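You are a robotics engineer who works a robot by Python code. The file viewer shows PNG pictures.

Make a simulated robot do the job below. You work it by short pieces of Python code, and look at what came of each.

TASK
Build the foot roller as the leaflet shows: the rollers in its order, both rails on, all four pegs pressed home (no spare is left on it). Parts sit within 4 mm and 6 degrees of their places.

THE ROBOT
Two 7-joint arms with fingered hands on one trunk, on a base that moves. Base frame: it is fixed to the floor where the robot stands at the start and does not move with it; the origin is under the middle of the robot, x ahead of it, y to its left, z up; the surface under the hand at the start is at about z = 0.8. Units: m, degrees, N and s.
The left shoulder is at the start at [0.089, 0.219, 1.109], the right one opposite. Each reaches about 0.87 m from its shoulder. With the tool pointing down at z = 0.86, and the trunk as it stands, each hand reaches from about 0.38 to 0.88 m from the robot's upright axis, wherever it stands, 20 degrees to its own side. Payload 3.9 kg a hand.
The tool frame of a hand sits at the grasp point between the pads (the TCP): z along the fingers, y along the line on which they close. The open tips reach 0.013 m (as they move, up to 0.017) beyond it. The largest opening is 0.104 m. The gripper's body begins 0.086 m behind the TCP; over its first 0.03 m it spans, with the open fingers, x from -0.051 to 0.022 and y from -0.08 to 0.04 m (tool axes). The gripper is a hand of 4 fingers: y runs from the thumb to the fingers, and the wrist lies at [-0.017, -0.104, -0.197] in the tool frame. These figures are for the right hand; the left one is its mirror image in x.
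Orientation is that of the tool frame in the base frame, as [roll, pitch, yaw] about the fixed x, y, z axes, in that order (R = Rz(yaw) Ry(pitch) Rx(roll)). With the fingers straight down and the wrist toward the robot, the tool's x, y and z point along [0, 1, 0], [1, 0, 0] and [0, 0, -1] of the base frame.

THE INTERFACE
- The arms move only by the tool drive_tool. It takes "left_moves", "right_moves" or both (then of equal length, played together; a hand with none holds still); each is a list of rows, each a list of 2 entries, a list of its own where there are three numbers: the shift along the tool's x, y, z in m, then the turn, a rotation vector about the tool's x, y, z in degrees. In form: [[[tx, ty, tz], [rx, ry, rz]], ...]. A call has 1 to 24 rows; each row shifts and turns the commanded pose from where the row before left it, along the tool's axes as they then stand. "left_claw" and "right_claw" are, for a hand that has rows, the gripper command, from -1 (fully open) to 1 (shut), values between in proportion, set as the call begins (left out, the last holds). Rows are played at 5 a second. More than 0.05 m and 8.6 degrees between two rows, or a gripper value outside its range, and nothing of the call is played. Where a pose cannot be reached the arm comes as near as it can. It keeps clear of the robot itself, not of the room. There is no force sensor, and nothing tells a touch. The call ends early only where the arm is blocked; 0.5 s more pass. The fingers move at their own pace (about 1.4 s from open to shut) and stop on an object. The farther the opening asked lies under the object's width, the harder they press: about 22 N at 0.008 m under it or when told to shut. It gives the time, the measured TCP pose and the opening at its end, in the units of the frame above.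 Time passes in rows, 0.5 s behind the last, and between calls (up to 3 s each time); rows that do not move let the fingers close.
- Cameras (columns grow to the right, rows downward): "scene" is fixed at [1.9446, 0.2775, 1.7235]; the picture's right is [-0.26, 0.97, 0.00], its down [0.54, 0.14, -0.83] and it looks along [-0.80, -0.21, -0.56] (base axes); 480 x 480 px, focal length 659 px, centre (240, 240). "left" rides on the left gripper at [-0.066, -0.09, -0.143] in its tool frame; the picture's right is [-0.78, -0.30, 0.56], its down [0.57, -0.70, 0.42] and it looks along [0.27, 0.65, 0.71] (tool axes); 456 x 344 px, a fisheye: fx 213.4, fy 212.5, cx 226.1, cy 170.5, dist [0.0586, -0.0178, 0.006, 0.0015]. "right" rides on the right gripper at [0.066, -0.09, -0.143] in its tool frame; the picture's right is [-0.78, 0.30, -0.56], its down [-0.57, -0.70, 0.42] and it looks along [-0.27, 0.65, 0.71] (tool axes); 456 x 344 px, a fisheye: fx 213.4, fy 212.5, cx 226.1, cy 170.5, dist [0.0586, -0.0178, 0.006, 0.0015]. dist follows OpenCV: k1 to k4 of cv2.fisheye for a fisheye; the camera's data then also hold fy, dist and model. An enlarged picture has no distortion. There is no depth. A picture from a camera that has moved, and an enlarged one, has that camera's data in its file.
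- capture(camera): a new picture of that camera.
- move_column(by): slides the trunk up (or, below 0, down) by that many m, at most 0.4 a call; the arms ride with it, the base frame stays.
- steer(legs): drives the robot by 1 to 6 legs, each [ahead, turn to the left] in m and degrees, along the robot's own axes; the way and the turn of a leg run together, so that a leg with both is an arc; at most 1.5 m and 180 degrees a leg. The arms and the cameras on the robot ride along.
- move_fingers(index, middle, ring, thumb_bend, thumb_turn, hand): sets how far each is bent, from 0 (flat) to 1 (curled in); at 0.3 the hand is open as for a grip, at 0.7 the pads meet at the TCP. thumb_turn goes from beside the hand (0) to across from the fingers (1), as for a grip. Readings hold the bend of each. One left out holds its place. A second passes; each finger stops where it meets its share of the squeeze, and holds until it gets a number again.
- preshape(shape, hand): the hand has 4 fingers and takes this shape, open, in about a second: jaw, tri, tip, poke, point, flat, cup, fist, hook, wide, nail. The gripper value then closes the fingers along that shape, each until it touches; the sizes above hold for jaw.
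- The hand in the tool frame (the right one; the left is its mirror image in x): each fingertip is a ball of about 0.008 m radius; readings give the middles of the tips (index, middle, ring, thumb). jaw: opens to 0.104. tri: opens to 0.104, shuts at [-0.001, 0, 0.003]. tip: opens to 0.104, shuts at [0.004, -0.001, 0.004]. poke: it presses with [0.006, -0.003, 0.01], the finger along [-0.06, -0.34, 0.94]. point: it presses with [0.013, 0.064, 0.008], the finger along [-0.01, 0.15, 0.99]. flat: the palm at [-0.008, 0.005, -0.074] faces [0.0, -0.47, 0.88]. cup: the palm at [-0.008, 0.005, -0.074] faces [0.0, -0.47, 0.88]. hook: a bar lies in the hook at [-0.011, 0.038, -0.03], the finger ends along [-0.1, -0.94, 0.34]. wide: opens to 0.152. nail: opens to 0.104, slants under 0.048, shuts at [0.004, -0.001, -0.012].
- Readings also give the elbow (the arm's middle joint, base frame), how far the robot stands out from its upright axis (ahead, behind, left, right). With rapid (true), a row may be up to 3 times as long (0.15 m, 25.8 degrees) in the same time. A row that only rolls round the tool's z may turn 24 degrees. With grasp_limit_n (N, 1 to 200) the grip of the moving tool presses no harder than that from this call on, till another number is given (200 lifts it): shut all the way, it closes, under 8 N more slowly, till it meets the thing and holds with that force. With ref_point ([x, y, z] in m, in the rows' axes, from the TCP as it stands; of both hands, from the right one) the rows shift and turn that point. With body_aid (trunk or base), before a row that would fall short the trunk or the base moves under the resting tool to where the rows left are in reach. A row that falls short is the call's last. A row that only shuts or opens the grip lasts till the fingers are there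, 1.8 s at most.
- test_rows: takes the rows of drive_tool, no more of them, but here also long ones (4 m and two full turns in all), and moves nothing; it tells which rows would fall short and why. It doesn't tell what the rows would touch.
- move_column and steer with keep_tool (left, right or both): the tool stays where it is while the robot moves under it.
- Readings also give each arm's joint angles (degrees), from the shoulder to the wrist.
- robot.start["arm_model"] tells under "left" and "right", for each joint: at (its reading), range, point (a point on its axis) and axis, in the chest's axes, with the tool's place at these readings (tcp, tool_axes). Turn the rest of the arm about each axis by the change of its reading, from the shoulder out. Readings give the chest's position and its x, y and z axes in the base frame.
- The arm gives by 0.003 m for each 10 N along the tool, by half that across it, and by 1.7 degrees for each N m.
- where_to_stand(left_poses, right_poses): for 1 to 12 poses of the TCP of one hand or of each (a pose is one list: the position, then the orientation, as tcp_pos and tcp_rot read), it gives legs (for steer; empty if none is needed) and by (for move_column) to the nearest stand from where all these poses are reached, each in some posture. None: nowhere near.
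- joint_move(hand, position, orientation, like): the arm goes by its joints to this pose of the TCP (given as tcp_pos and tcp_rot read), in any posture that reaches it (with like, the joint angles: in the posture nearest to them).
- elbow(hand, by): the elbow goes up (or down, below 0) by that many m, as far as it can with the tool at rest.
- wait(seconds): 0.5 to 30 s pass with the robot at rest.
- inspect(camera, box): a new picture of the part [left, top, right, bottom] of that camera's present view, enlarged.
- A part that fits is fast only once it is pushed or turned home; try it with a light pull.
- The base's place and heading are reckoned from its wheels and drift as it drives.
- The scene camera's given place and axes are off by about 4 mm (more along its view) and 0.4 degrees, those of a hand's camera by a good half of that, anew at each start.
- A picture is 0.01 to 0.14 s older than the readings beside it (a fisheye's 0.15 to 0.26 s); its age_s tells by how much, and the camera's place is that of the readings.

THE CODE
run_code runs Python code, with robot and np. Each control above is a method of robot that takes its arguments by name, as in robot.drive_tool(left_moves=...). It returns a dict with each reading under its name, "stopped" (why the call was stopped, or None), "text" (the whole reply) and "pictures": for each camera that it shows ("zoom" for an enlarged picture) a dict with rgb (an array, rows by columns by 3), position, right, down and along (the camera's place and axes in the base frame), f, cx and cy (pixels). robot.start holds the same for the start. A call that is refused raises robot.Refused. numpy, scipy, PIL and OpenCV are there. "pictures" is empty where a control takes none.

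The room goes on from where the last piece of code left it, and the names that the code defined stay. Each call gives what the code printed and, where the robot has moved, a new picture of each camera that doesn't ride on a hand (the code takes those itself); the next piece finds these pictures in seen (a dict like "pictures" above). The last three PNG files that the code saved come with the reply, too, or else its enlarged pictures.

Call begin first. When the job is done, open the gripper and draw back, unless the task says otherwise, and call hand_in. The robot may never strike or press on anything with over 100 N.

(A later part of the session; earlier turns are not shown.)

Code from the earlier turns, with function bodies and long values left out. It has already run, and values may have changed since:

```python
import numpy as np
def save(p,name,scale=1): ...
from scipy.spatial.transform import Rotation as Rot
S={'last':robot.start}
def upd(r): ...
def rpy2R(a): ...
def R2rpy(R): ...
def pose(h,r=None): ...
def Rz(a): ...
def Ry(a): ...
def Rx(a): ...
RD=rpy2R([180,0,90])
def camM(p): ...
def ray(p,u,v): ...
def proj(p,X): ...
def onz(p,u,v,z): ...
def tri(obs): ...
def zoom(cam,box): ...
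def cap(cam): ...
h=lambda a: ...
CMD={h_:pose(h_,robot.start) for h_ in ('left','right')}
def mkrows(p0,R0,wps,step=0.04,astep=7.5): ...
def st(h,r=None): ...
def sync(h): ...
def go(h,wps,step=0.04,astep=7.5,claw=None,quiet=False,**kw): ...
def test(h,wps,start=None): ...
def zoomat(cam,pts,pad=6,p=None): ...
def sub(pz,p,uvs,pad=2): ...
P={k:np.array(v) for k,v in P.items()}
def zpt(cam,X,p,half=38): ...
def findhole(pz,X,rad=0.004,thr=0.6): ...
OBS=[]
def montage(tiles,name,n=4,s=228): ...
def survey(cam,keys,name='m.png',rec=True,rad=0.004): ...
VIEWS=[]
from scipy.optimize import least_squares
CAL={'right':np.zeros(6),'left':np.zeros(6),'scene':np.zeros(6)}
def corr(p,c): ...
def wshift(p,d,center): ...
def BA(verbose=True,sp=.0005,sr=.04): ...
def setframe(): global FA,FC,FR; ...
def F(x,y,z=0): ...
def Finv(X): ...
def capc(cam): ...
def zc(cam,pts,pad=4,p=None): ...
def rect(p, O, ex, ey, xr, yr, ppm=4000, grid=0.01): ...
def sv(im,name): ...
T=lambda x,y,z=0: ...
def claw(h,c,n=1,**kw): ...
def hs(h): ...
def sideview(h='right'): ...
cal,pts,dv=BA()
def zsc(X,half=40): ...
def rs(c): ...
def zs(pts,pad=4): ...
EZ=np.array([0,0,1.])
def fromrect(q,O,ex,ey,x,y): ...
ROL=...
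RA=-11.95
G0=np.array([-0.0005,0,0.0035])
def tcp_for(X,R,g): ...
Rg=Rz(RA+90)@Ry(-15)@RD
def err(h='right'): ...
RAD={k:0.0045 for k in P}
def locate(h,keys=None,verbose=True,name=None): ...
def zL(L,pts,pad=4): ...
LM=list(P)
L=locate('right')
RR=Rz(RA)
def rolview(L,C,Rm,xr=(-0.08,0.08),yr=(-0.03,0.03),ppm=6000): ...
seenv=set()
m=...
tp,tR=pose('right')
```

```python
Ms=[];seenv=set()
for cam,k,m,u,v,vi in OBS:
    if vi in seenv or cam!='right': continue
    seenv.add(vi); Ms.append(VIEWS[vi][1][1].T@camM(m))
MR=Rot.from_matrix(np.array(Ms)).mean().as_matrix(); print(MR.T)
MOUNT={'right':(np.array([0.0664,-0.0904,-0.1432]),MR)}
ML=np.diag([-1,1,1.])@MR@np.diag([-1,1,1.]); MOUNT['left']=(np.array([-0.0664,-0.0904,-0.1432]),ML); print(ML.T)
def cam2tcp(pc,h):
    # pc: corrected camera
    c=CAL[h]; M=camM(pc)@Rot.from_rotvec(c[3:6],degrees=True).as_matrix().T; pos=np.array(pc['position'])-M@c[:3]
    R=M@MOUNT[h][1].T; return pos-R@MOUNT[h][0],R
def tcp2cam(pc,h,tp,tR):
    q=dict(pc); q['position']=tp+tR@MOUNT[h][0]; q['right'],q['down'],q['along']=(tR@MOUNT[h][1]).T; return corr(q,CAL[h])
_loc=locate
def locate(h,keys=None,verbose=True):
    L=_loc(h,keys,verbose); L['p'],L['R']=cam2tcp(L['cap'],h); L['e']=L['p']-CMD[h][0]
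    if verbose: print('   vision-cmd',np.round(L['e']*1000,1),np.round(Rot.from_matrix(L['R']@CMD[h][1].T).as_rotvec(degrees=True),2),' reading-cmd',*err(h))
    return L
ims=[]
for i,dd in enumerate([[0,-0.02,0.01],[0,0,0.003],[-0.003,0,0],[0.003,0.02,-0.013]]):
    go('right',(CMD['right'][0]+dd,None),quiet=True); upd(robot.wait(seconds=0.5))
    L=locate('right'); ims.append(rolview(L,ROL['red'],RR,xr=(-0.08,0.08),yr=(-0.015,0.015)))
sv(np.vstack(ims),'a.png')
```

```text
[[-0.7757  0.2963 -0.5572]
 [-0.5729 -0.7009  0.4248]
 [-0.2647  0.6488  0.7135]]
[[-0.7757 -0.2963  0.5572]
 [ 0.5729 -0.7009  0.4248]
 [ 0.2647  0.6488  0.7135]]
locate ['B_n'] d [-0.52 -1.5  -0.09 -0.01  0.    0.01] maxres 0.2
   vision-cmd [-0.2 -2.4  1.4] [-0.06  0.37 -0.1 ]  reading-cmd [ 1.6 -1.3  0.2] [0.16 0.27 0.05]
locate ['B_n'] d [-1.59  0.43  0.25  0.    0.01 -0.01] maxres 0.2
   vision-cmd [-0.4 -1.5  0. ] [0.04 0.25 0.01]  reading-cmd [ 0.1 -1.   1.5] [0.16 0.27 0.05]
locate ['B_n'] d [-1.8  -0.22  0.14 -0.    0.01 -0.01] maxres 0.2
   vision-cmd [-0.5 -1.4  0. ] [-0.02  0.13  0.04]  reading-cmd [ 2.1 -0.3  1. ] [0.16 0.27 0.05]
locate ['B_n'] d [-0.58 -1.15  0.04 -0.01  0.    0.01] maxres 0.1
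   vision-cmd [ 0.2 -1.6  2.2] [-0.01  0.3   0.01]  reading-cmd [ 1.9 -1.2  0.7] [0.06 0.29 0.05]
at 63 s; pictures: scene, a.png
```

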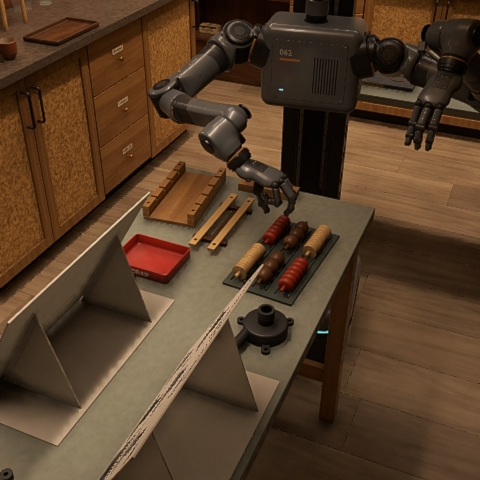

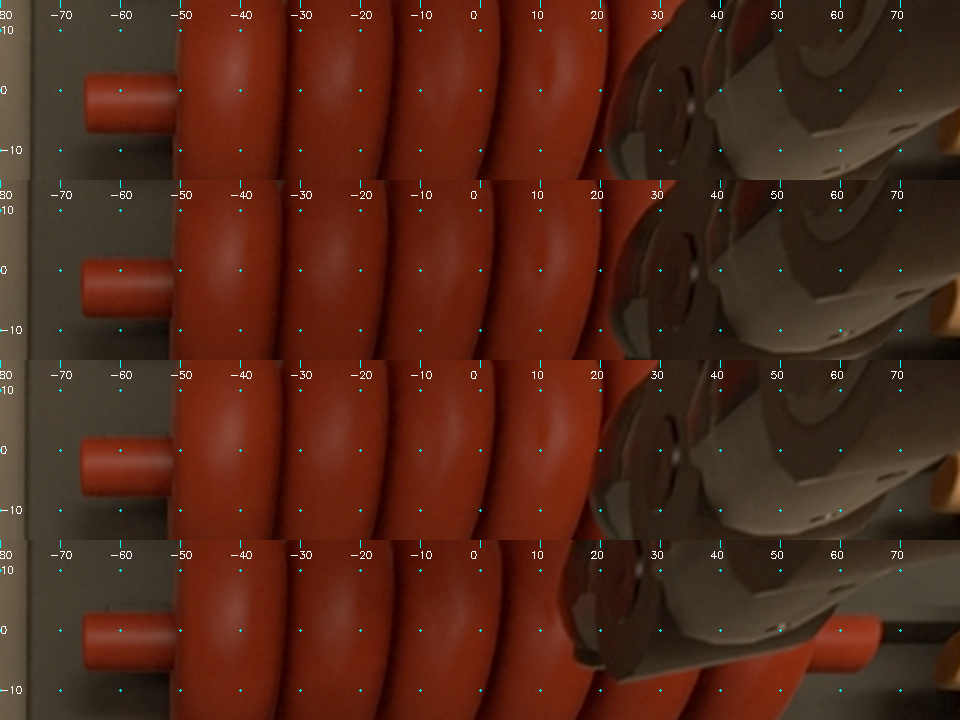

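```python
for k in ROL: ROL[k]=ROL[k]+RR@np.array([-0.0005,-0.002,0])
t=tcp_for(ROL['red']+[0,0,0.0025],Rg,G0); e=np.array([0,-0.0014,0.001])
go('right',(t-e+[0,0,0.02],Rg),step=0.01); upd(robot.wait(seconds=0.5))
L=locate('right'); print('to target',(t-L['p'])*1000)
a=rolview(L,ROL['red'],RR,yr=(-0.03,0.04))
def sceneview(C,Rm,yr=(-0.06,0.06),zr=(-0.03,0.07),ppm=5000,ax=1):
    q=zs([C+Rm[:,ax]*y+EZ*z for y in yr for z in zr]); return rect(q,C,Rm[:,ax],EZ,yr,zr,ppm=ppm)
sv(a,'a.png'); sv(sceneview(ROL['red'],RR),'b.png')
```

```text
right t 64.4 pos [0.6155, 0.0204, 0.855] rot [165.0, -0.3, 168.1] gap 0.0413 | J [55.3, 40.2, -48.2, 90.9, 92.9, -53.6, -32.5] elb [0.3249, -0.3491, 0.9957] stop: None
   err mm [ 2.28   -1.0642  0.4193] deg [0.062  0.2935 0.05  ]
locate ['B_n'] d [-1.36 -1.37  0.13 -0.    0.    0.  ] maxres 0.1
   vision-cmd [-0.3 -1.9  1.4] [ 0.16  0.3  -0.01]  reading-cmd [ 2.3 -1.   0.7] [0.06 0.29 0.05]
to target [  0.3261   0.4916 -20.3713]
at 65 s; pictures: scene, a.png, b.png
```

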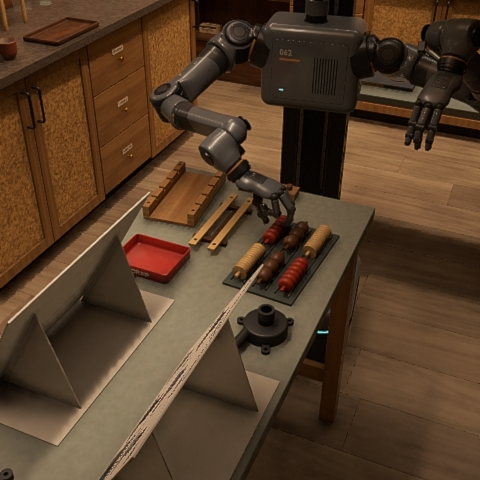

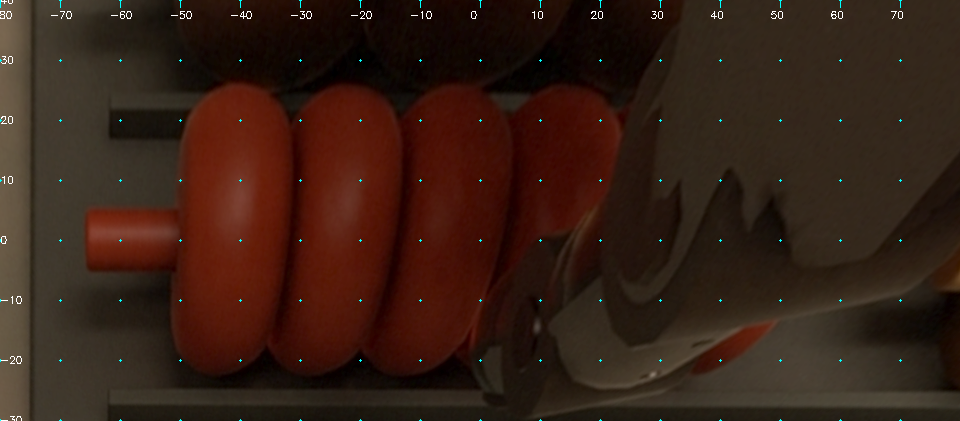

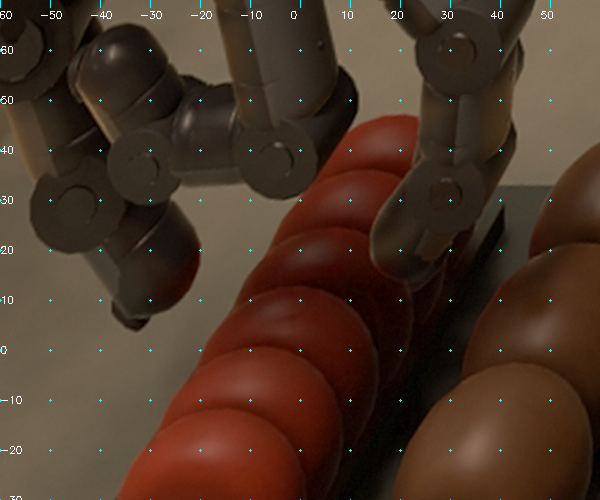

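```python
go('right',(CMD['right'][0]+[0,0,-0.020],None),step=0.005)
claw('right',1.0,n=1,grasp_limit_n=12); upd(robot.wait(seconds=0.5)); hs('right')
L=locate('right'); print('to target',(t-L['p'])*1000)
sv(rolview(L,ROL['red'],RR,yr=(-0.03,0.04)),'a.png'); sv(sceneview(ROL['red'],RR),'b.png')
```

```text
right t 66.0 pos [0.6141, 0.0203, 0.8358] rot [165.0, -0.3, 168.1] gap 0.0413 | J [54.3, 39.9, -49.7, 90.1, 92.9, -51.8, -34.0] elb [0.3186, -0.3497, 0.9906] stop: None
   err mm [ 0.88   -1.1642  1.2193] deg [0.062  0.2935 0.05  ]
gap 0.0297 tri bend [0.59, 0.59, 0.99, 0.58, 1.0] tips [[0.0092, 0.0217, 0.0043], [-0.0113, 0.0229, 0.0048], [-0.0301, -0.0067, -0.0599], [0.0, -0.0237, 0.0036]] 
gap 0.0291 tri bend [0.59, 0.59, 1.0, 0.59, 1.0] tips [[0.0092, 0.0217, 0.0043], [-0.0111, 0.0226, 0.0041], [-0.0297, -0.0065, -0.0631], [0.0, -0.0237, 0.0036]] 
locate ['B_n'] d [-2.23  0.68  0.35 -0.    0.01 -0.02] maxres 0.1
   vision-cmd [-1.9 -1.9  1.6] [ 0.02  0.15 -0.05]  reading-cmd [ 0.7 -1.5  1.7] [0.06 0.29 0.05]
to target [ 1.8572  0.5497 -0.5708]
at 68 s; pictures: scene, a.png, b.png
```

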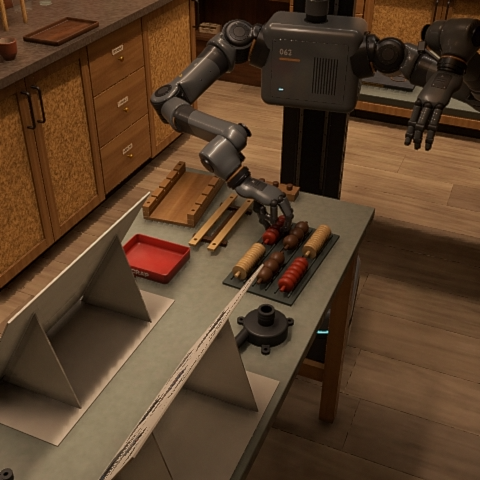

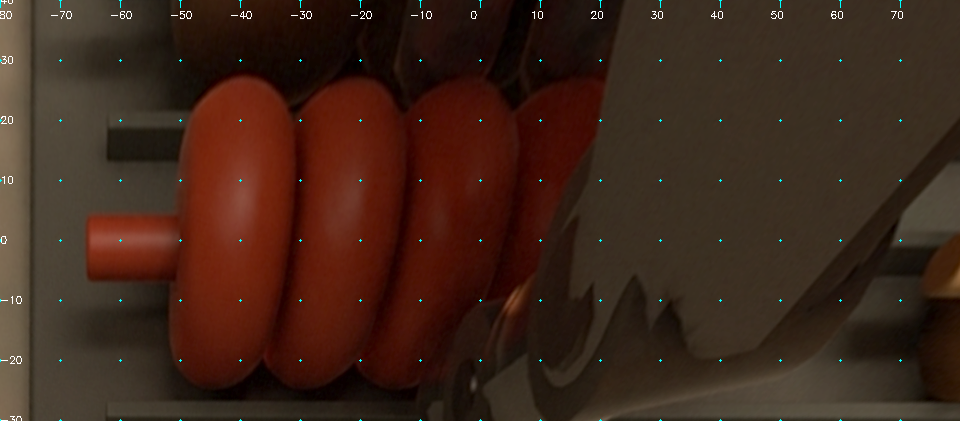

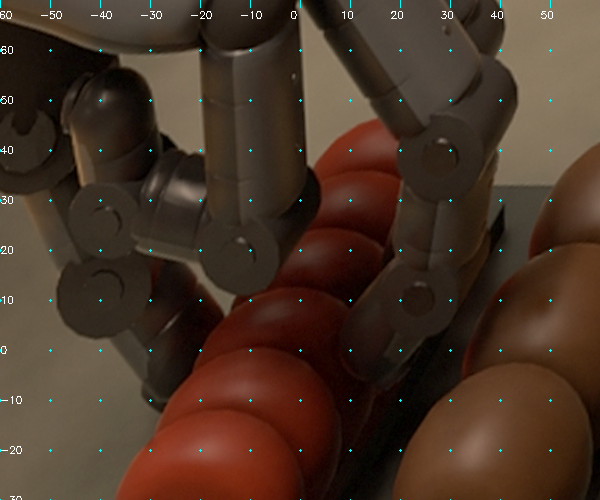

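```python
go('right',(CMD['right'][0]+[0,0,0.024],None),step=0.008); hs('right')
go('right',(CMD['right'][0]+[0,0,0.06],None),step=0.02); hs('right')
sv(sceneview(ROL['red']+[0,0,0.084],RR,yr=(-0.08,0.08),zr=(-0.1,0.07)),'b.png')
```

```text
right t 69.1 pos [0.6138, 0.0212, 0.8592] rot [165.0, -0.2, 168.1] gap 0.0201 | J [55.9, 40.7, -48.5, 91.4, 93.2, -53.5, -31.9] elb [0.3247, -0.3528, 1.0022] stop: None
   err mm [ 0.58   -0.2642  0.6193] deg [0.0413 0.1957 0.05  ]
gap 0.0201 tri bend [0.64, 0.64, 0.99, 0.62, 1.0] tips [[0.0083, 0.0169, 0.0026], [-0.0109, 0.0154, 0.0026], [-0.03, -0.0061, -0.0599], [0.0008, -0.015, 0.0008]] 
right t 70.3 pos [0.6145, 0.0191, 0.9202] rot [165.0, -0.2, 168.1] gap 0.0 | J [59.9, 42.4, -45.3, 93.3, 94.9, -58.0, -27.8] elb [0.3287, -0.3539, 1.0241] stop: None
   err mm [ 1.28   -2.3642  1.6193] deg [0.0413 0.1957 0.05  ]
gap 0.0 tri bend [0.7, 0.72, 0.97, 0.7, 1.0] tips [[0.0067, 0.004, 0.004], [-0.0112, 0.0021, 0.0033], [-0.0297, -0.0067, -0.0574], [0.0001, -0.0052, 0.0018]]
at 70 s; pictures: scene, b.png
```

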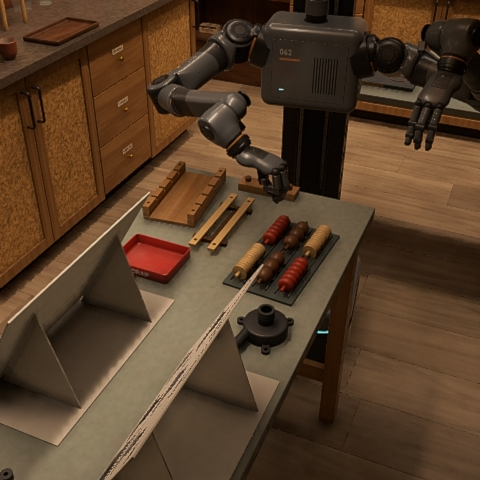

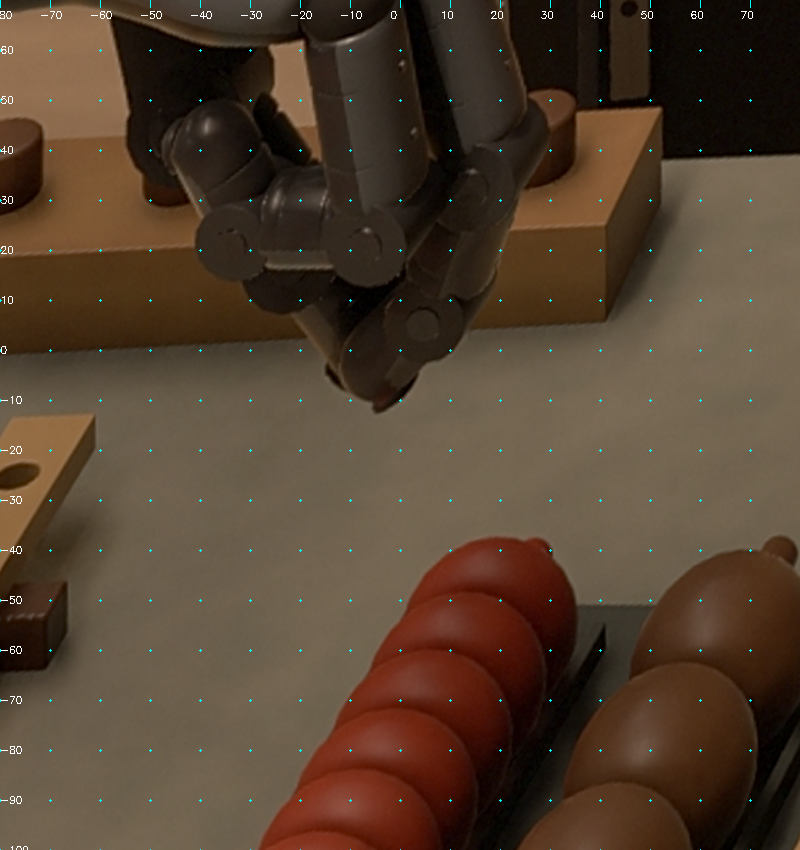

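```python
Rg=Rz(RA+90)@Ry(-13)@RD
t=tcp_for(ROL['red']+[0,0,-0.001],Rg,G0); e=np.array([-0.0005,-0.0016,0.0012])
claw('right',0.22,grasp_limit_n=200)
go('right',(t-e+[0,0,0.05],Rg),step=0.02); upd(robot.wait(seconds=0.5)); hs('right')
L=locate('right'); print('to target',(t-L['p'])*1000)
sv(rolview(L,ROL['red'],RR,yr=(-0.03,0.08)),'a.png')
```

```text
gap 0.0381 tri bend [0.54, 0.55, 0.95, 0.55, 1.0] tips [[0.0095, 0.0283, 0.0035], [-0.0106, 0.0277, 0.0041], [-0.0297, -0.0069, -0.0542], [0.0, -0.028, 0.0027]] 
right t 72.4 pos [0.615, 0.0213, 0.8819] rot [167.0, -0.2, 168.1] gap 0.0381 | J [59.0, 41.4, -48.8, 91.7, 93.4, -56.0, -29.1] elb [0.3322, -0.3487, 1.0184] stop: None
   err mm [ 1.2555 -0.4801  0.9897] deg [0.0413 0.1957 0.05  ]
gap 0.0381 tri bend [0.54, 0.55, 0.95, 0.55, 1.0] tips [[0.0095, 0.0283, 0.0035], [-0.0106, 0.0277, 0.0041], [-0.0297, -0.0069, -0.0542], [0.0, -0.028, 0.0027]] 
locate ['B_n'] d [-1.17 -0.86  0.13 -0.01  0.01 -0.  ] maxres 0.1
   vision-cmd [-0.6 -1.9  0.8] [ 0.15  0.28 -0.04]  reading-cmd [ 1.4 -0.4  0.8] [0.04 0.2  0.05]
to target [  0.1327   0.3367 -49.5867]
at 73 s; pictures: scene, a.png
```

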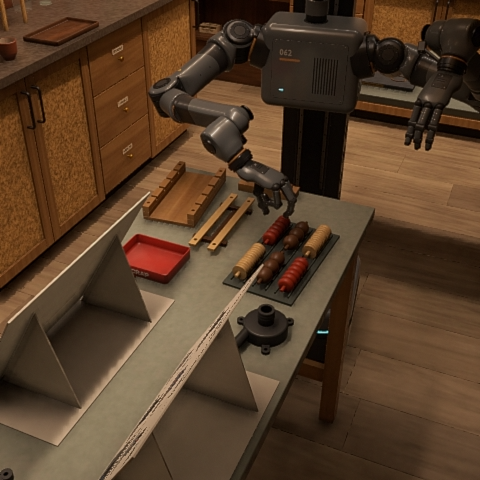

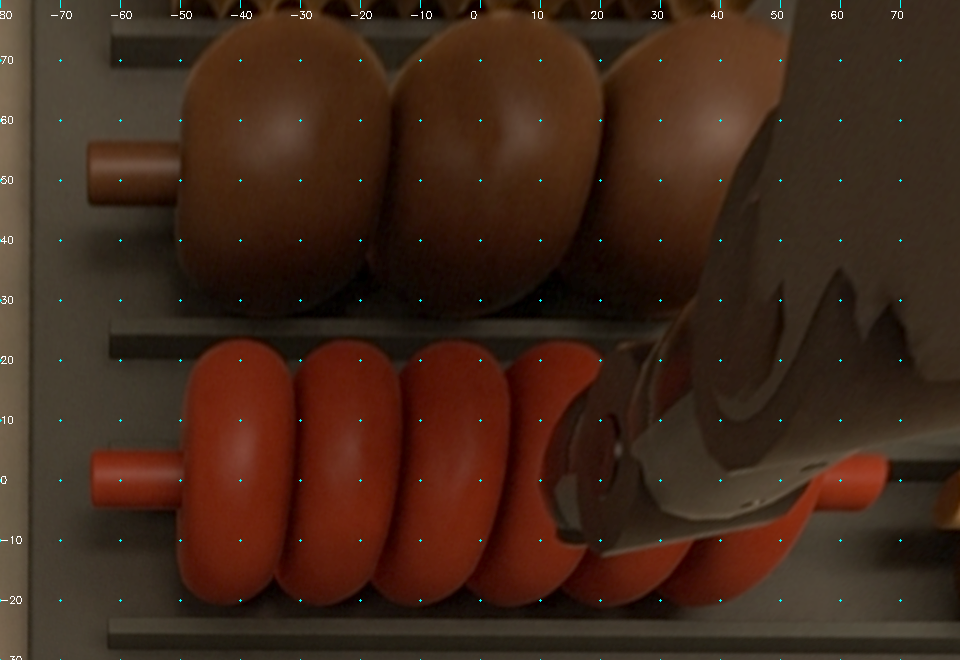

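```python
go('right',(t-e+[0,0,0.015],Rg),step=0.012,quiet=True)
go('right',(t-e,Rg),step=0.004); upd(robot.wait(seconds=0.5)); hs('right')
L=locate('right'); print('to target',(t-L['p'])*1000)
a=sceneview(ROL['red'],RR,yr=(-0.05,0.07),zr=(-0.03,0.04),ppm=7000); a2=rolview(L,ROL['red'],RR,xr=(-0.08,0.04),yr=(-0.04,0.08))
claw('right',1.0); upd(robot.wait(seconds=0.5)); hs('right'); st('right')
b=sceneview(ROL['red'],RR,yr=(-0.05,0.07),zr=(-0.03,0.04),ppm=7000)
sv(np.vstack([a,b]),'b.png'); sv(a2,'a.png')
```

```text
right t 75.0 pos [0.6137, 0.0205, 0.8322] rot [166.9, -0.2, 168.1] gap 0.0381 | J [55.3, 39.0, -50.5, 89.2, 91.5, -53.0, -32.9] elb [0.3255, -0.3461, 0.992] stop: None
   err mm [-0.0445 -1.2801  1.2897] deg [0.1392 0.175  0.0498]
gap 0.0381 tri bend [0.54, 0.55, 0.95, 0.55, 1.0] tips [[0.0095, 0.0283, 0.0035], [-0.0106, 0.0277, 0.0041], [-0.0297, -0.0069, -0.0542], [0.0, -0.028, 0.0027]] 
locate [] d [0. 0. 0. 0. 0. 0.] maxres None
   vision-cmd [ 0.1 -0.  -0.1] [ 0.11  0.32 -0.02]  reading-cmd [-0.  -1.4  1.3] [0.04 0.2  0.05]
to target [-0.5924 -1.5645  1.3009]
gap 0.0272 tri bend [0.59, 0.59, 0.99, 0.6, 1.0] tips [[0.0087, 0.0226, 0.0045], [-0.0111, 0.0232, 0.0033], [-0.029, -0.0066, -0.0599], [-0.0011, -0.0246, 0.0025]] 
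gap 0.0271 tri bend [0.59, 0.59, 1.0, 0.6, 1.0] tips [[0.0087, 0.0226, 0.0045], [-0.0111, 0.0232, 0.0033], [-0.0296, -0.0059, -0.063], [-0.0011, -0.0246, 0.0025]] 
right t 77.3 pos [0.6138, 0.0203, 0.8323] rot [167.0, -0.2, 168.1] gap 0.0271 | J [55.4, 39.1, -50.5, 89.2, 91.5, -53.0, -32.8] elb [0.3255, -0.3461, 0.992] stop: None
at 77 s; pictures: scene, b.png, a.png
```

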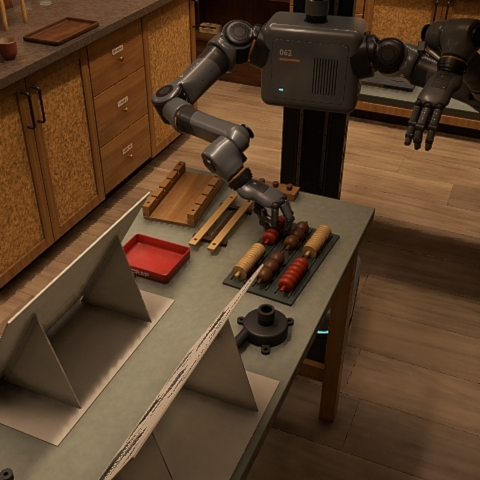

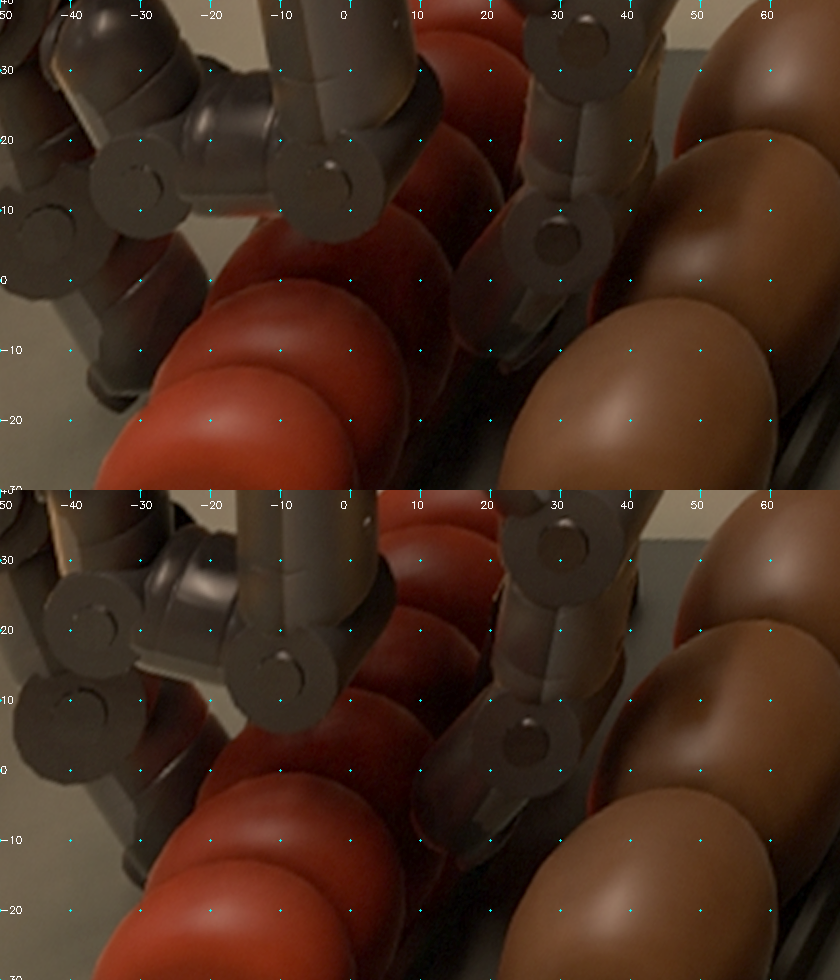

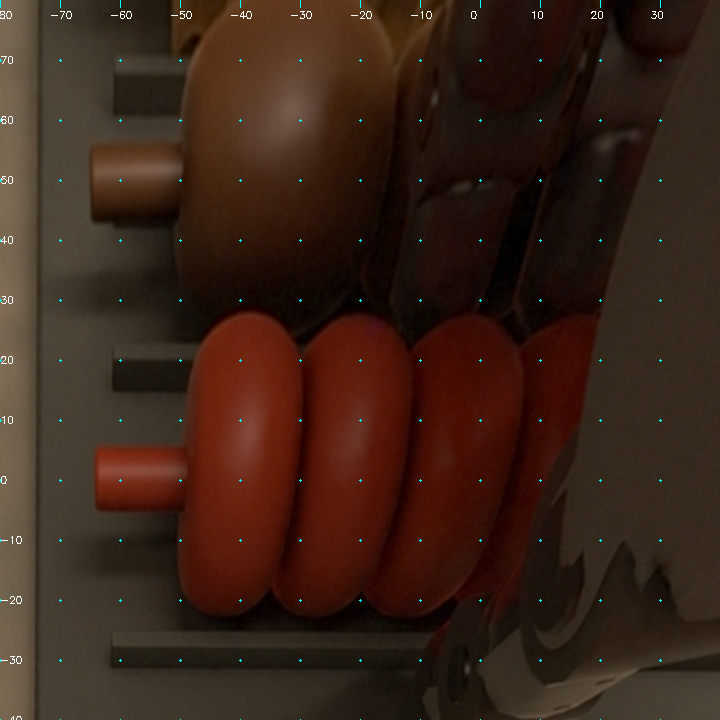

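```python
ims=[]
for dz in (0.004,0.008):
    go('right',(CMD['right'][0]+[0,0,dz],None),step=0.002); hs('right')
    ims.append(sceneview(ROL['red'],RR,yr=(-0.06,0.06),zr=(-0.06,0.04),ppm=5000))
sv(np.hstack(ims),'b.png')
```

```text
right t 78.2 pos [0.6142, 0.0204, 0.8346] rot [167.0, -0.2, 168.1] gap 0.0266 | J [55.6, 39.1, -50.4, 89.3, 91.6, -53.2, -32.6] elb [0.3294, -0.3439, 0.9968] stop: None
   err mm [ 0.4555 -1.3801 -0.3103] deg [0.0413 0.1957 0.05  ]
gap 0.0266 tri bend [0.59, 0.59, 1.0, 0.6, 1.0] tips [[0.0087, 0.0226, 0.0045], [-0.0111, 0.0232, 0.0033], [-0.0304, -0.0056, -0.0642], [-0.0011, -0.0246, 0.0025]] 
right t 79.5 pos [0.6148, 0.0216, 0.8442] rot [167.0, -0.2, 168.1] gap 0.0266 | J [56.1, 39.5, -50.0, 89.8, 91.7, -53.9, -31.9] elb [0.3256, -0.3458, 0.9978] stop: None
   err mm [ 1.0555 -0.1801  1.2897] deg [0.0413 0.1957 0.05  ]
gap 0.0266 tri bend [0.59, 0.59, 1.0, 0.6, 1.0] tips [[0.0087, 0.0226, 0.0045], [-0.0111, 0.0232, 0.0033], [-0.0304, -0.0056, -0.0642], [-0.0011, -0.0246, 0.0025]]
at 79 s; pictures: scene, b.png
```

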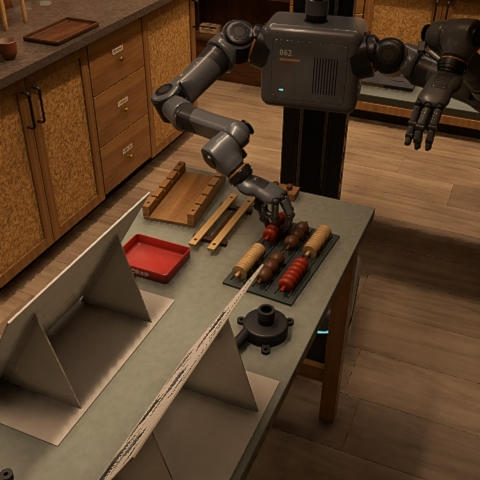

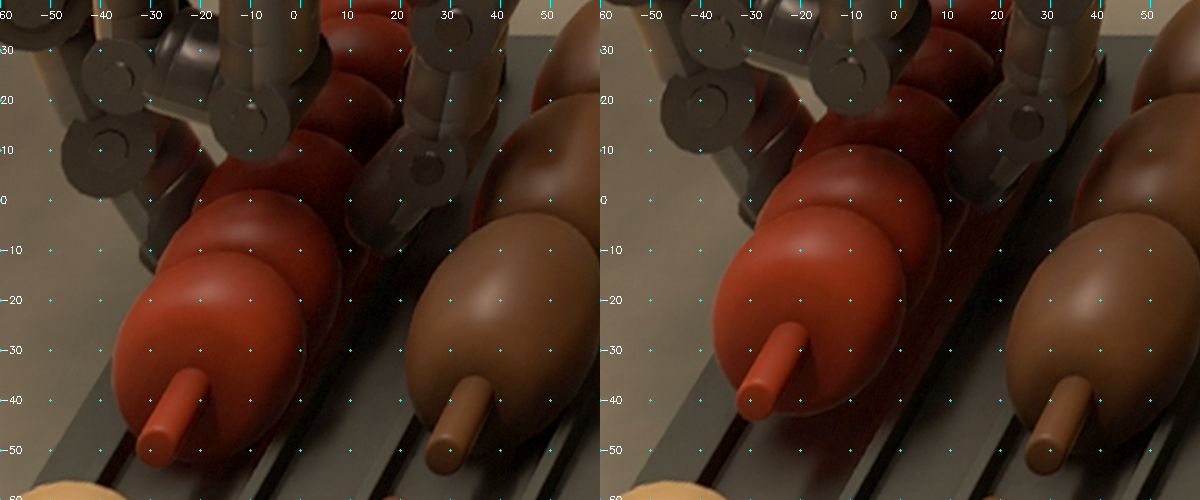

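```python
go('right',(CMD['right'][0]+[0,0,0.08],None),step=0.016); hs('right')
SL=[-0.0735,-0.0245,0.0245,0.0735]
Rp=Rz(FA)@Ry(10)@RD; gR=np.array([0,0,0.0027])
t=tcp_for(F(SL[2],0,0.035),Rp,gR)
go('right',[(t+[0,0,0.04],Rp)],step=0.025,astep=6); go('right',(t,Rp),step=0.01); upd(robot.wait(seconds=0.5)); hs('right')
L=locate('right')
def billboard(q,C,ax,xr=(-0.075,0.075),yr=(-0.025,0.025),ppm=7000,grid=0.005):
    v=np.array(q['position'])-C; v-=ax*(v@ax); v/=np.linalg.norm(v); up=np.cross(v,ax)
    if up[2]<0: up=-up
    return rect(q,C,ax,up,xr,yr,ppm=ppm,grid=grid),up
def held(L,g,name='a.png'):
    C=L['p']+L['R']@g; ax=L['R'][:,0]
    q=zL(L,[C+ax*0.075,C-ax*0.03,C+ax*0.04+EZ*0.025,C+ax*0.04-EZ*0.025]); a,u1=billboard(q,C,ax)
    q2=zs([C+ax*0.075,C-ax*0.075]); b,u2=billboard(q2,C,ax)
    sv(np.vstack([a,b]),name); print('C in frame',Finv(C)*1000,'up1',u1,'up2',u2); return dict(C=C,ax=ax,q=q,q2=q2,u1=u1,u2=u2)
H=held(L,gR); save(L['cap'],'r.png',2)
```

```text
right t 81.0 pos [0.6137, 0.0226, 0.9234] rot [167.0, -0.2, 168.1] gap 0.0 | J [61.9, 42.3, -46.8, 92.6, 94.6, -58.9, -26.4] elb [0.3378, -0.3485, 1.0341] stop: None
   err mm [-0.0445  0.8199  0.4897] deg [0.0413 0.1957 0.05  ]
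gap 0.0 tri bend [0.7, 0.71, 0.95, 0.7, 1.0] tips [[0.006, 0.0057, 0.0039], [-0.0106, 0.0056, 0.0043], [-0.03, -0.0072, -0.0533], [0.0, -0.0049, 0.0033]] 
right t 84.4 pos [0.5258, -0.2539, 0.9244] rot [-169.8, -0.1, 87.5] gap 0.0 | J [48.4, 87.9, -44.2, 129.5, 71.1, -74.1, 60.0] elb [0.1847, -0.4932, 1.115] stop: None
   err mm [ 0.8863 -1.7095  0.7085] deg [ 0.1084  0.1956 -0.1433]
right t 85.6 pos [0.5267, -0.2505, 0.8824] rot [-169.8, -0.2, 87.5] gap 0.0 | J [44.6, 85.6, -47.4, 129.3, 64.4, -71.0, 61.7] elb [0.1858, -0.4951, 1.1014] stop: None
   err mm [ 1.7863  1.6905 -1.2915] deg [ 0.2083  0.1913 -0.1431]
gap 0.0 tri bend [0.7, 0.72, 1.0, 0.7, 1.0] tips [[0.006, 0.0057, 0.0039], [-0.0109, 0.0021, 0.0037], [-0.0302, -0.0044, -0.0652], [0.0004, -0.0019, 0.0022]] 
locate ['F_nl', 'F_fl', 'A_n', 'A_f', 'B_n', 'B_f'] d [-0.48  1.03  0.21 -0.   -0.   -0.03] maxres 0.6
   vision-cmd [1.1 1.3 0.1] [ 0.22  0.23 -0.08]  reading-cmd [ 1.7  1.6 -1.1] [ 0.21  0.19 -0.14]
C in frame [25.5178  1.3517 35.0769] up1 [ 0.9247 -0.0408  0.3784] up2 [-0.5176  0.0189  0.8554]
at 86 s; pictures: scene, a.png, r.png
```

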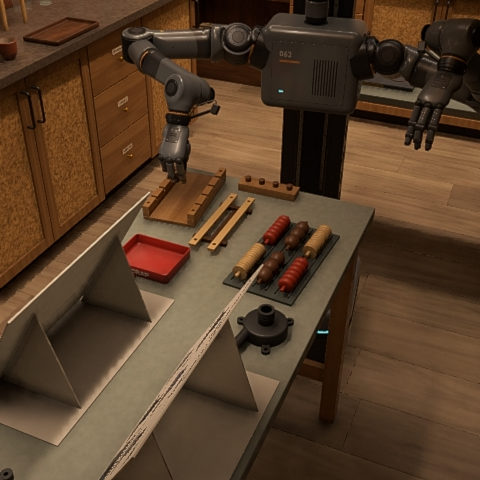

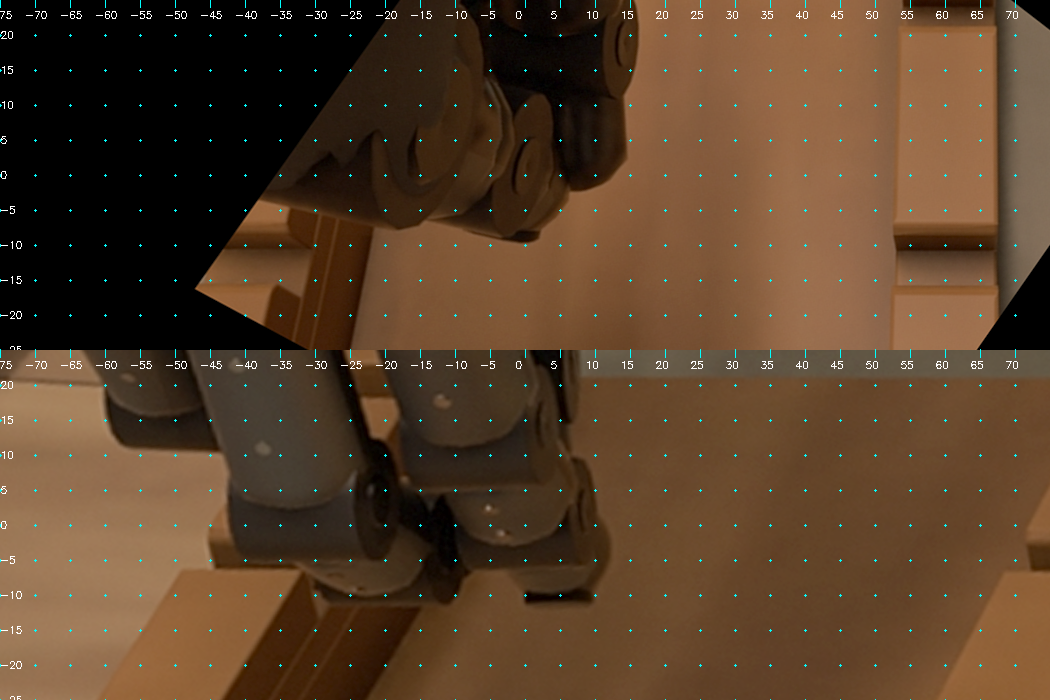

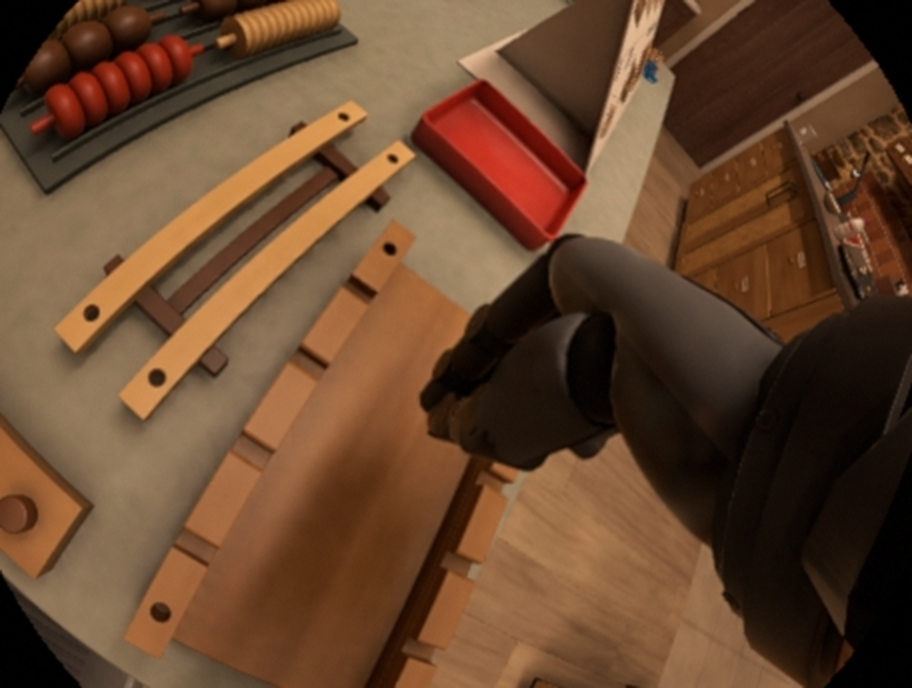

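```python
claw('right',0.0)
go('right',[(CMD['right'][0]+[0,0,0.08],None),([0.50,-0.50,1.03],Rz(10)@RD)])
a=sceneview(ROL['red'],RR,yr=(-0.06,0.06),zr=(-0.06,0.06),ppm=5000); sv(a,'a.png')
def short(r):
    return r['text'].split('\n')[0][:330]
def test(h,wps,pr=True):
    if isinstance(wps,tuple): wps=[wps]
    rows,p,R=mkrows(*CMD[h],wps,1.0,80)
    r=robot.test_rows(**{h+'_moves':rows}); 
    if pr: print(short(r))
    return 'every row' in r['text']
Rl=Rz(RA-90)@Ry(13)@RD
for k in ROL:
    print(k,end=': '); test('left',[(ROL[k]+[0,0,0.1],Rl),(ROL[k],Rl)])
for xs,yaw,th in ((SL[2],0,0),(SL[1],0,-22),(SL[0],0,-22),(SL[3],0,22),(SL[1],-180,22),(SL[0],-180,22)):
    Rp=Rz(FA+yaw)@Ry(th)@RD; print(xs,yaw,th,end=': '); test('left',[(ROL['red']+[0,0,0.1],Rl),(F(xs,0,0.08),Rp),(F(xs,0,0),Rp)])
```

```text
gap 0.0517 tri bend [0.5, 0.5, 0.95, 0.5, 1.0] tips [[0.0103, 0.0341, 0.0038], [-0.011, 0.0344, 0.0033], [-0.03, -0.0075, -0.0547], [0.0006, -0.0342, 0.0031]] 
right t 89.7 pos [0.4998, -0.4996, 1.0294] rot [-180.0, 0.1, 100.0] gap 0.0515 | J [45.8, 124.2, -45.5, 107.5, 123.4, -49.7, -7.6] elb [0.0502, -0.4743, 1.2386] stop: None
   err mm [-0.2  0.4 -0.6] deg [-0.0985 -0.0174  0.    ]
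red: every row is in reach
dark: every row is in reach
l1: every row is in reach
l2: left hand would fall short: row 2, 3 (row 2: the arm is stretched; short by 0.079 m and 14.0 degrees; no clear posture reaches the last pose from here; it does with the base 0.2 m ahead and 0.0 to the left; with body_aid the robot looks for a place from which the rows are in reach)
0.0245 0 0: every row is in reach
-0.0245 0 -22: every row is in reach
-0.0735 0 -22: every row is in reach
0.0735 0 22: left hand would fall short: row 4, 5 (row 4: the arm would meet the robot's body; short by 0.016 m and 6.0 degrees; no clear posture reaches the last pose from here; it does with the base 0.1 m ahead and 0.0 to the left; it does with the tool turned by [-10.0, -10.0, 4.0] degrees about the base axes; with body_aid the robot look
-0.0245 -180 22: left hand would fall short: row 4, 5 (row 4: the arm would meet the robot's body; short by 0.018 m and 5.0 degrees; no clear posture reaches the last pose from here; it does with the base 0.1 m ahead and 0.0 to the left; it does with the tool turned by [-1.0, -15.0, 0.0] degrees about the base axes; with body_aid the robot looks
-0.0735 -180 22: every row is in reach
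at 90 s; pictures: scene, a.png
```

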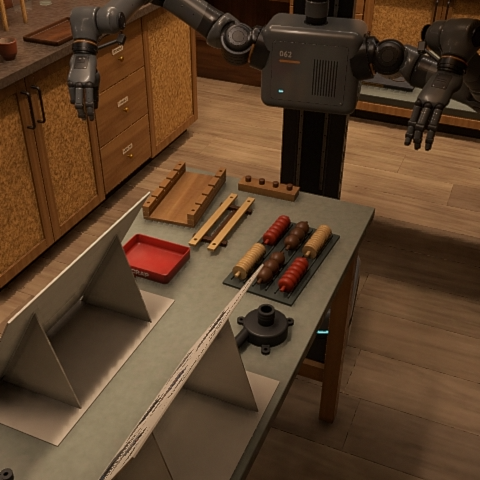

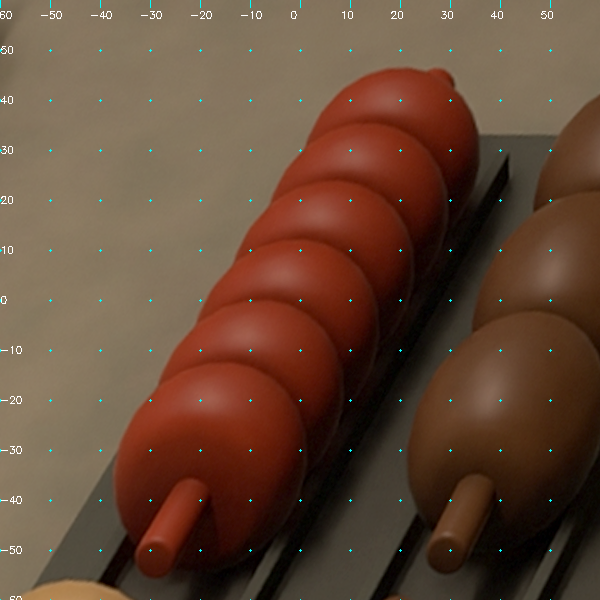

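```python
upd(robot.preshape(shape='tri',hand='left')); claw('left',0.2)
import io,contextlib
for p_,R_ in [([0.55,0.10,1.02],Rz(-50)@RD),([0.58,-0.05,0.97],Rz(-100)@Ry(13)@RD),([0.58,-0.13,0.95],Rz(-90)@Ry(-20)@RD),([0.56,-0.15,0.97],Rz(-45)@RD),([0.54,-0.15,0.96],RD),([0.55,-0.2,0.94],Ry(-22)@RD),([0.52,-0.12,1.03],Rz(-20)@Ry(20)@RD),([0.55,-0.1,0.96],Rz(-130)@RD)]:
    if not test('left',(p_,R_)): continue
    go('left',(p_,R_),quiet=True); upd(robot.wait(seconds=0.7)); st('left')
    with contextlib.redirect_stdout(io.StringIO()):
        p,o=survey('left',list(P),name='m%d.png'%len(VIEWS))
    print(list(o))
cal,pts,dv=BA(sp=0.0007)
```

```text
gap 0.0394 tri bend [0.56, 0.56, 0.96, 0.55, 1.0] tips [[-0.0086, 0.0255, 0.0042], [0.0108, 0.0271, 0.0024], [0.0297, -0.0075, -0.0552], [0.0003, -0.0268, 0.0016]] 
every row is in reach
left t 94.8 pos [0.5486, 0.0986, 1.0224] rot [179.8, -0.1, 40.0] gap 0.0413 | J [53.2, 54.0, -25.1, 118.5, 78.2, -85.7, 13.4] elb [0.2941, 0.4101, 1.031] stop: None
['F_nl', 'F_nr', 'F_fl', 'F_fr', 'A_n', 'A_f', 'B_n', 'B_f']
every row is in reach
left t 97.4 pos [0.5792, -0.0504, 0.9706] rot [-167.0, 0.3, -10.0] gap 0.0413 | J [77.2, 24.0, -43.9, 78.2, 88.1, -94.7, -34.6] elb [0.377, 0.2425, 1.0713] stop: None
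['F_nl', 'F_nr', 'A_n', 'B_n']
every row is in reach
left t 99.5 pos [0.5803, -0.1313, 0.9502] rot [160.0, -0.1, 0.0] gap 0.0413 | J [59.9, 20.9, -34.6, 86.5, 86.8, -68.8, -32.3] elb [0.3537, 0.2581, 0.9827] stop: None
['F_nl', 'F_nr', 'F_fl', 'F_fr', 'A_n', 'A_f', 'B_n', 'B_f']
every row is in reach
left t 102.0 pos [0.5603, -0.1514, 0.9712] rot [-179.9, 0.0, 45.2] gap 0.0413 | J [70.2, 18.8, -49.8, 96.3, 51.4, -81.9, 34.1] elb [0.3686, 0.2298, 1.025] stop: None
['F_nl', 'F_nr', 'F_fl', 'F_fr', 'A_n', 'A_f', 'B_n']
every row is in reach
left t 104.2 pos [0.5406, -0.1503, 0.9596] rot [-179.9, 0.1, 89.7] gap 0.0413 | J [74.6, 12.3, -58.5, 95.9, 36.6, -103.5, 81.4] elb [0.3682, 0.1888, 1.0329] stop: None
['F_nl', 'F_fl', 'F_fr', 'A_n', 'A_f', 'B_n']
every row is in reach
left t 106.0 pos [0.5494, -0.2008, 0.9391] rot [158.0, 0.0, 89.8] gap 0.0413 | J [79.7, 9.0, -76.6, 93.0, 19.2, -96.2, 95.8] elb [0.3694, 0.1632, 1.048] stop: None
['F_fl', 'F_fr', 'A_f', 'B_f']
every row is in reach
left t 108.6 pos [0.5207, -0.1217, 1.0283] rot [-160.0, -0.2, 70.0] gap 0.0413 | J [86.1, 19.4, -50.8, 89.3, 70.6, -104.0, 59.9] elb [0.3823, 0.2069, 1.1061] stop: None
['F_nl', 'F_nr', 'F_fl', 'F_fr', 'A_n', 'A_f', 'B_n']
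every row is in reach
left t 112.8 pos [0.5499, -0.1001, 0.9599] rot [-180.0, 0.0, -40.2] gap 0.0413 | J [77.9, 13.6, -38.8, 64.7, 98.2, -100.8, -64.4] elb [0.377, 0.1954, 1.063] stop: None
['F_nl', 'F_nr', 'A_n', 'A_f', 'B_n', 'B_f']
cal {'right': array([ 0.0019,  0.0035, -0.0042,  0.0142, -0.2859,  0.0959]), 'left': array([-0.0025, -0.002 , -0.0023,  0.002 , -0.0451, -0.32  ])} sd [0.0006 0.0005 0.0006 0.0435 0.037  0.0508 0.0005 0.0005 0.0007 0.0457 0.0422 0.0487]
A_f [ 0.6987 -0.1599  0.8201]
A_n [ 0.4848 -0.129   0.8202]
B_f [ 0.706  -0.1104  0.82  ]
B_n [ 0.4919 -0.0794  0.8202]
F_fl [ 0.6105 -0.1945  0.8441]
F_fr [ 0.6053 -0.3165  0.8441]
F_nl [ 0.3945 -0.1852  0.8444]
F_nr [ 0.3893 -0.3072  0.8443]
sd pts [0.0004 0.0003 0.0008]
dv rms [0.5777 0.7147 0.5061 0.0192 0.0201 0.0354]
rms 0.38995500839416886
at 113 s; pictures: scene, m18.png, m19.png, m20.png
```

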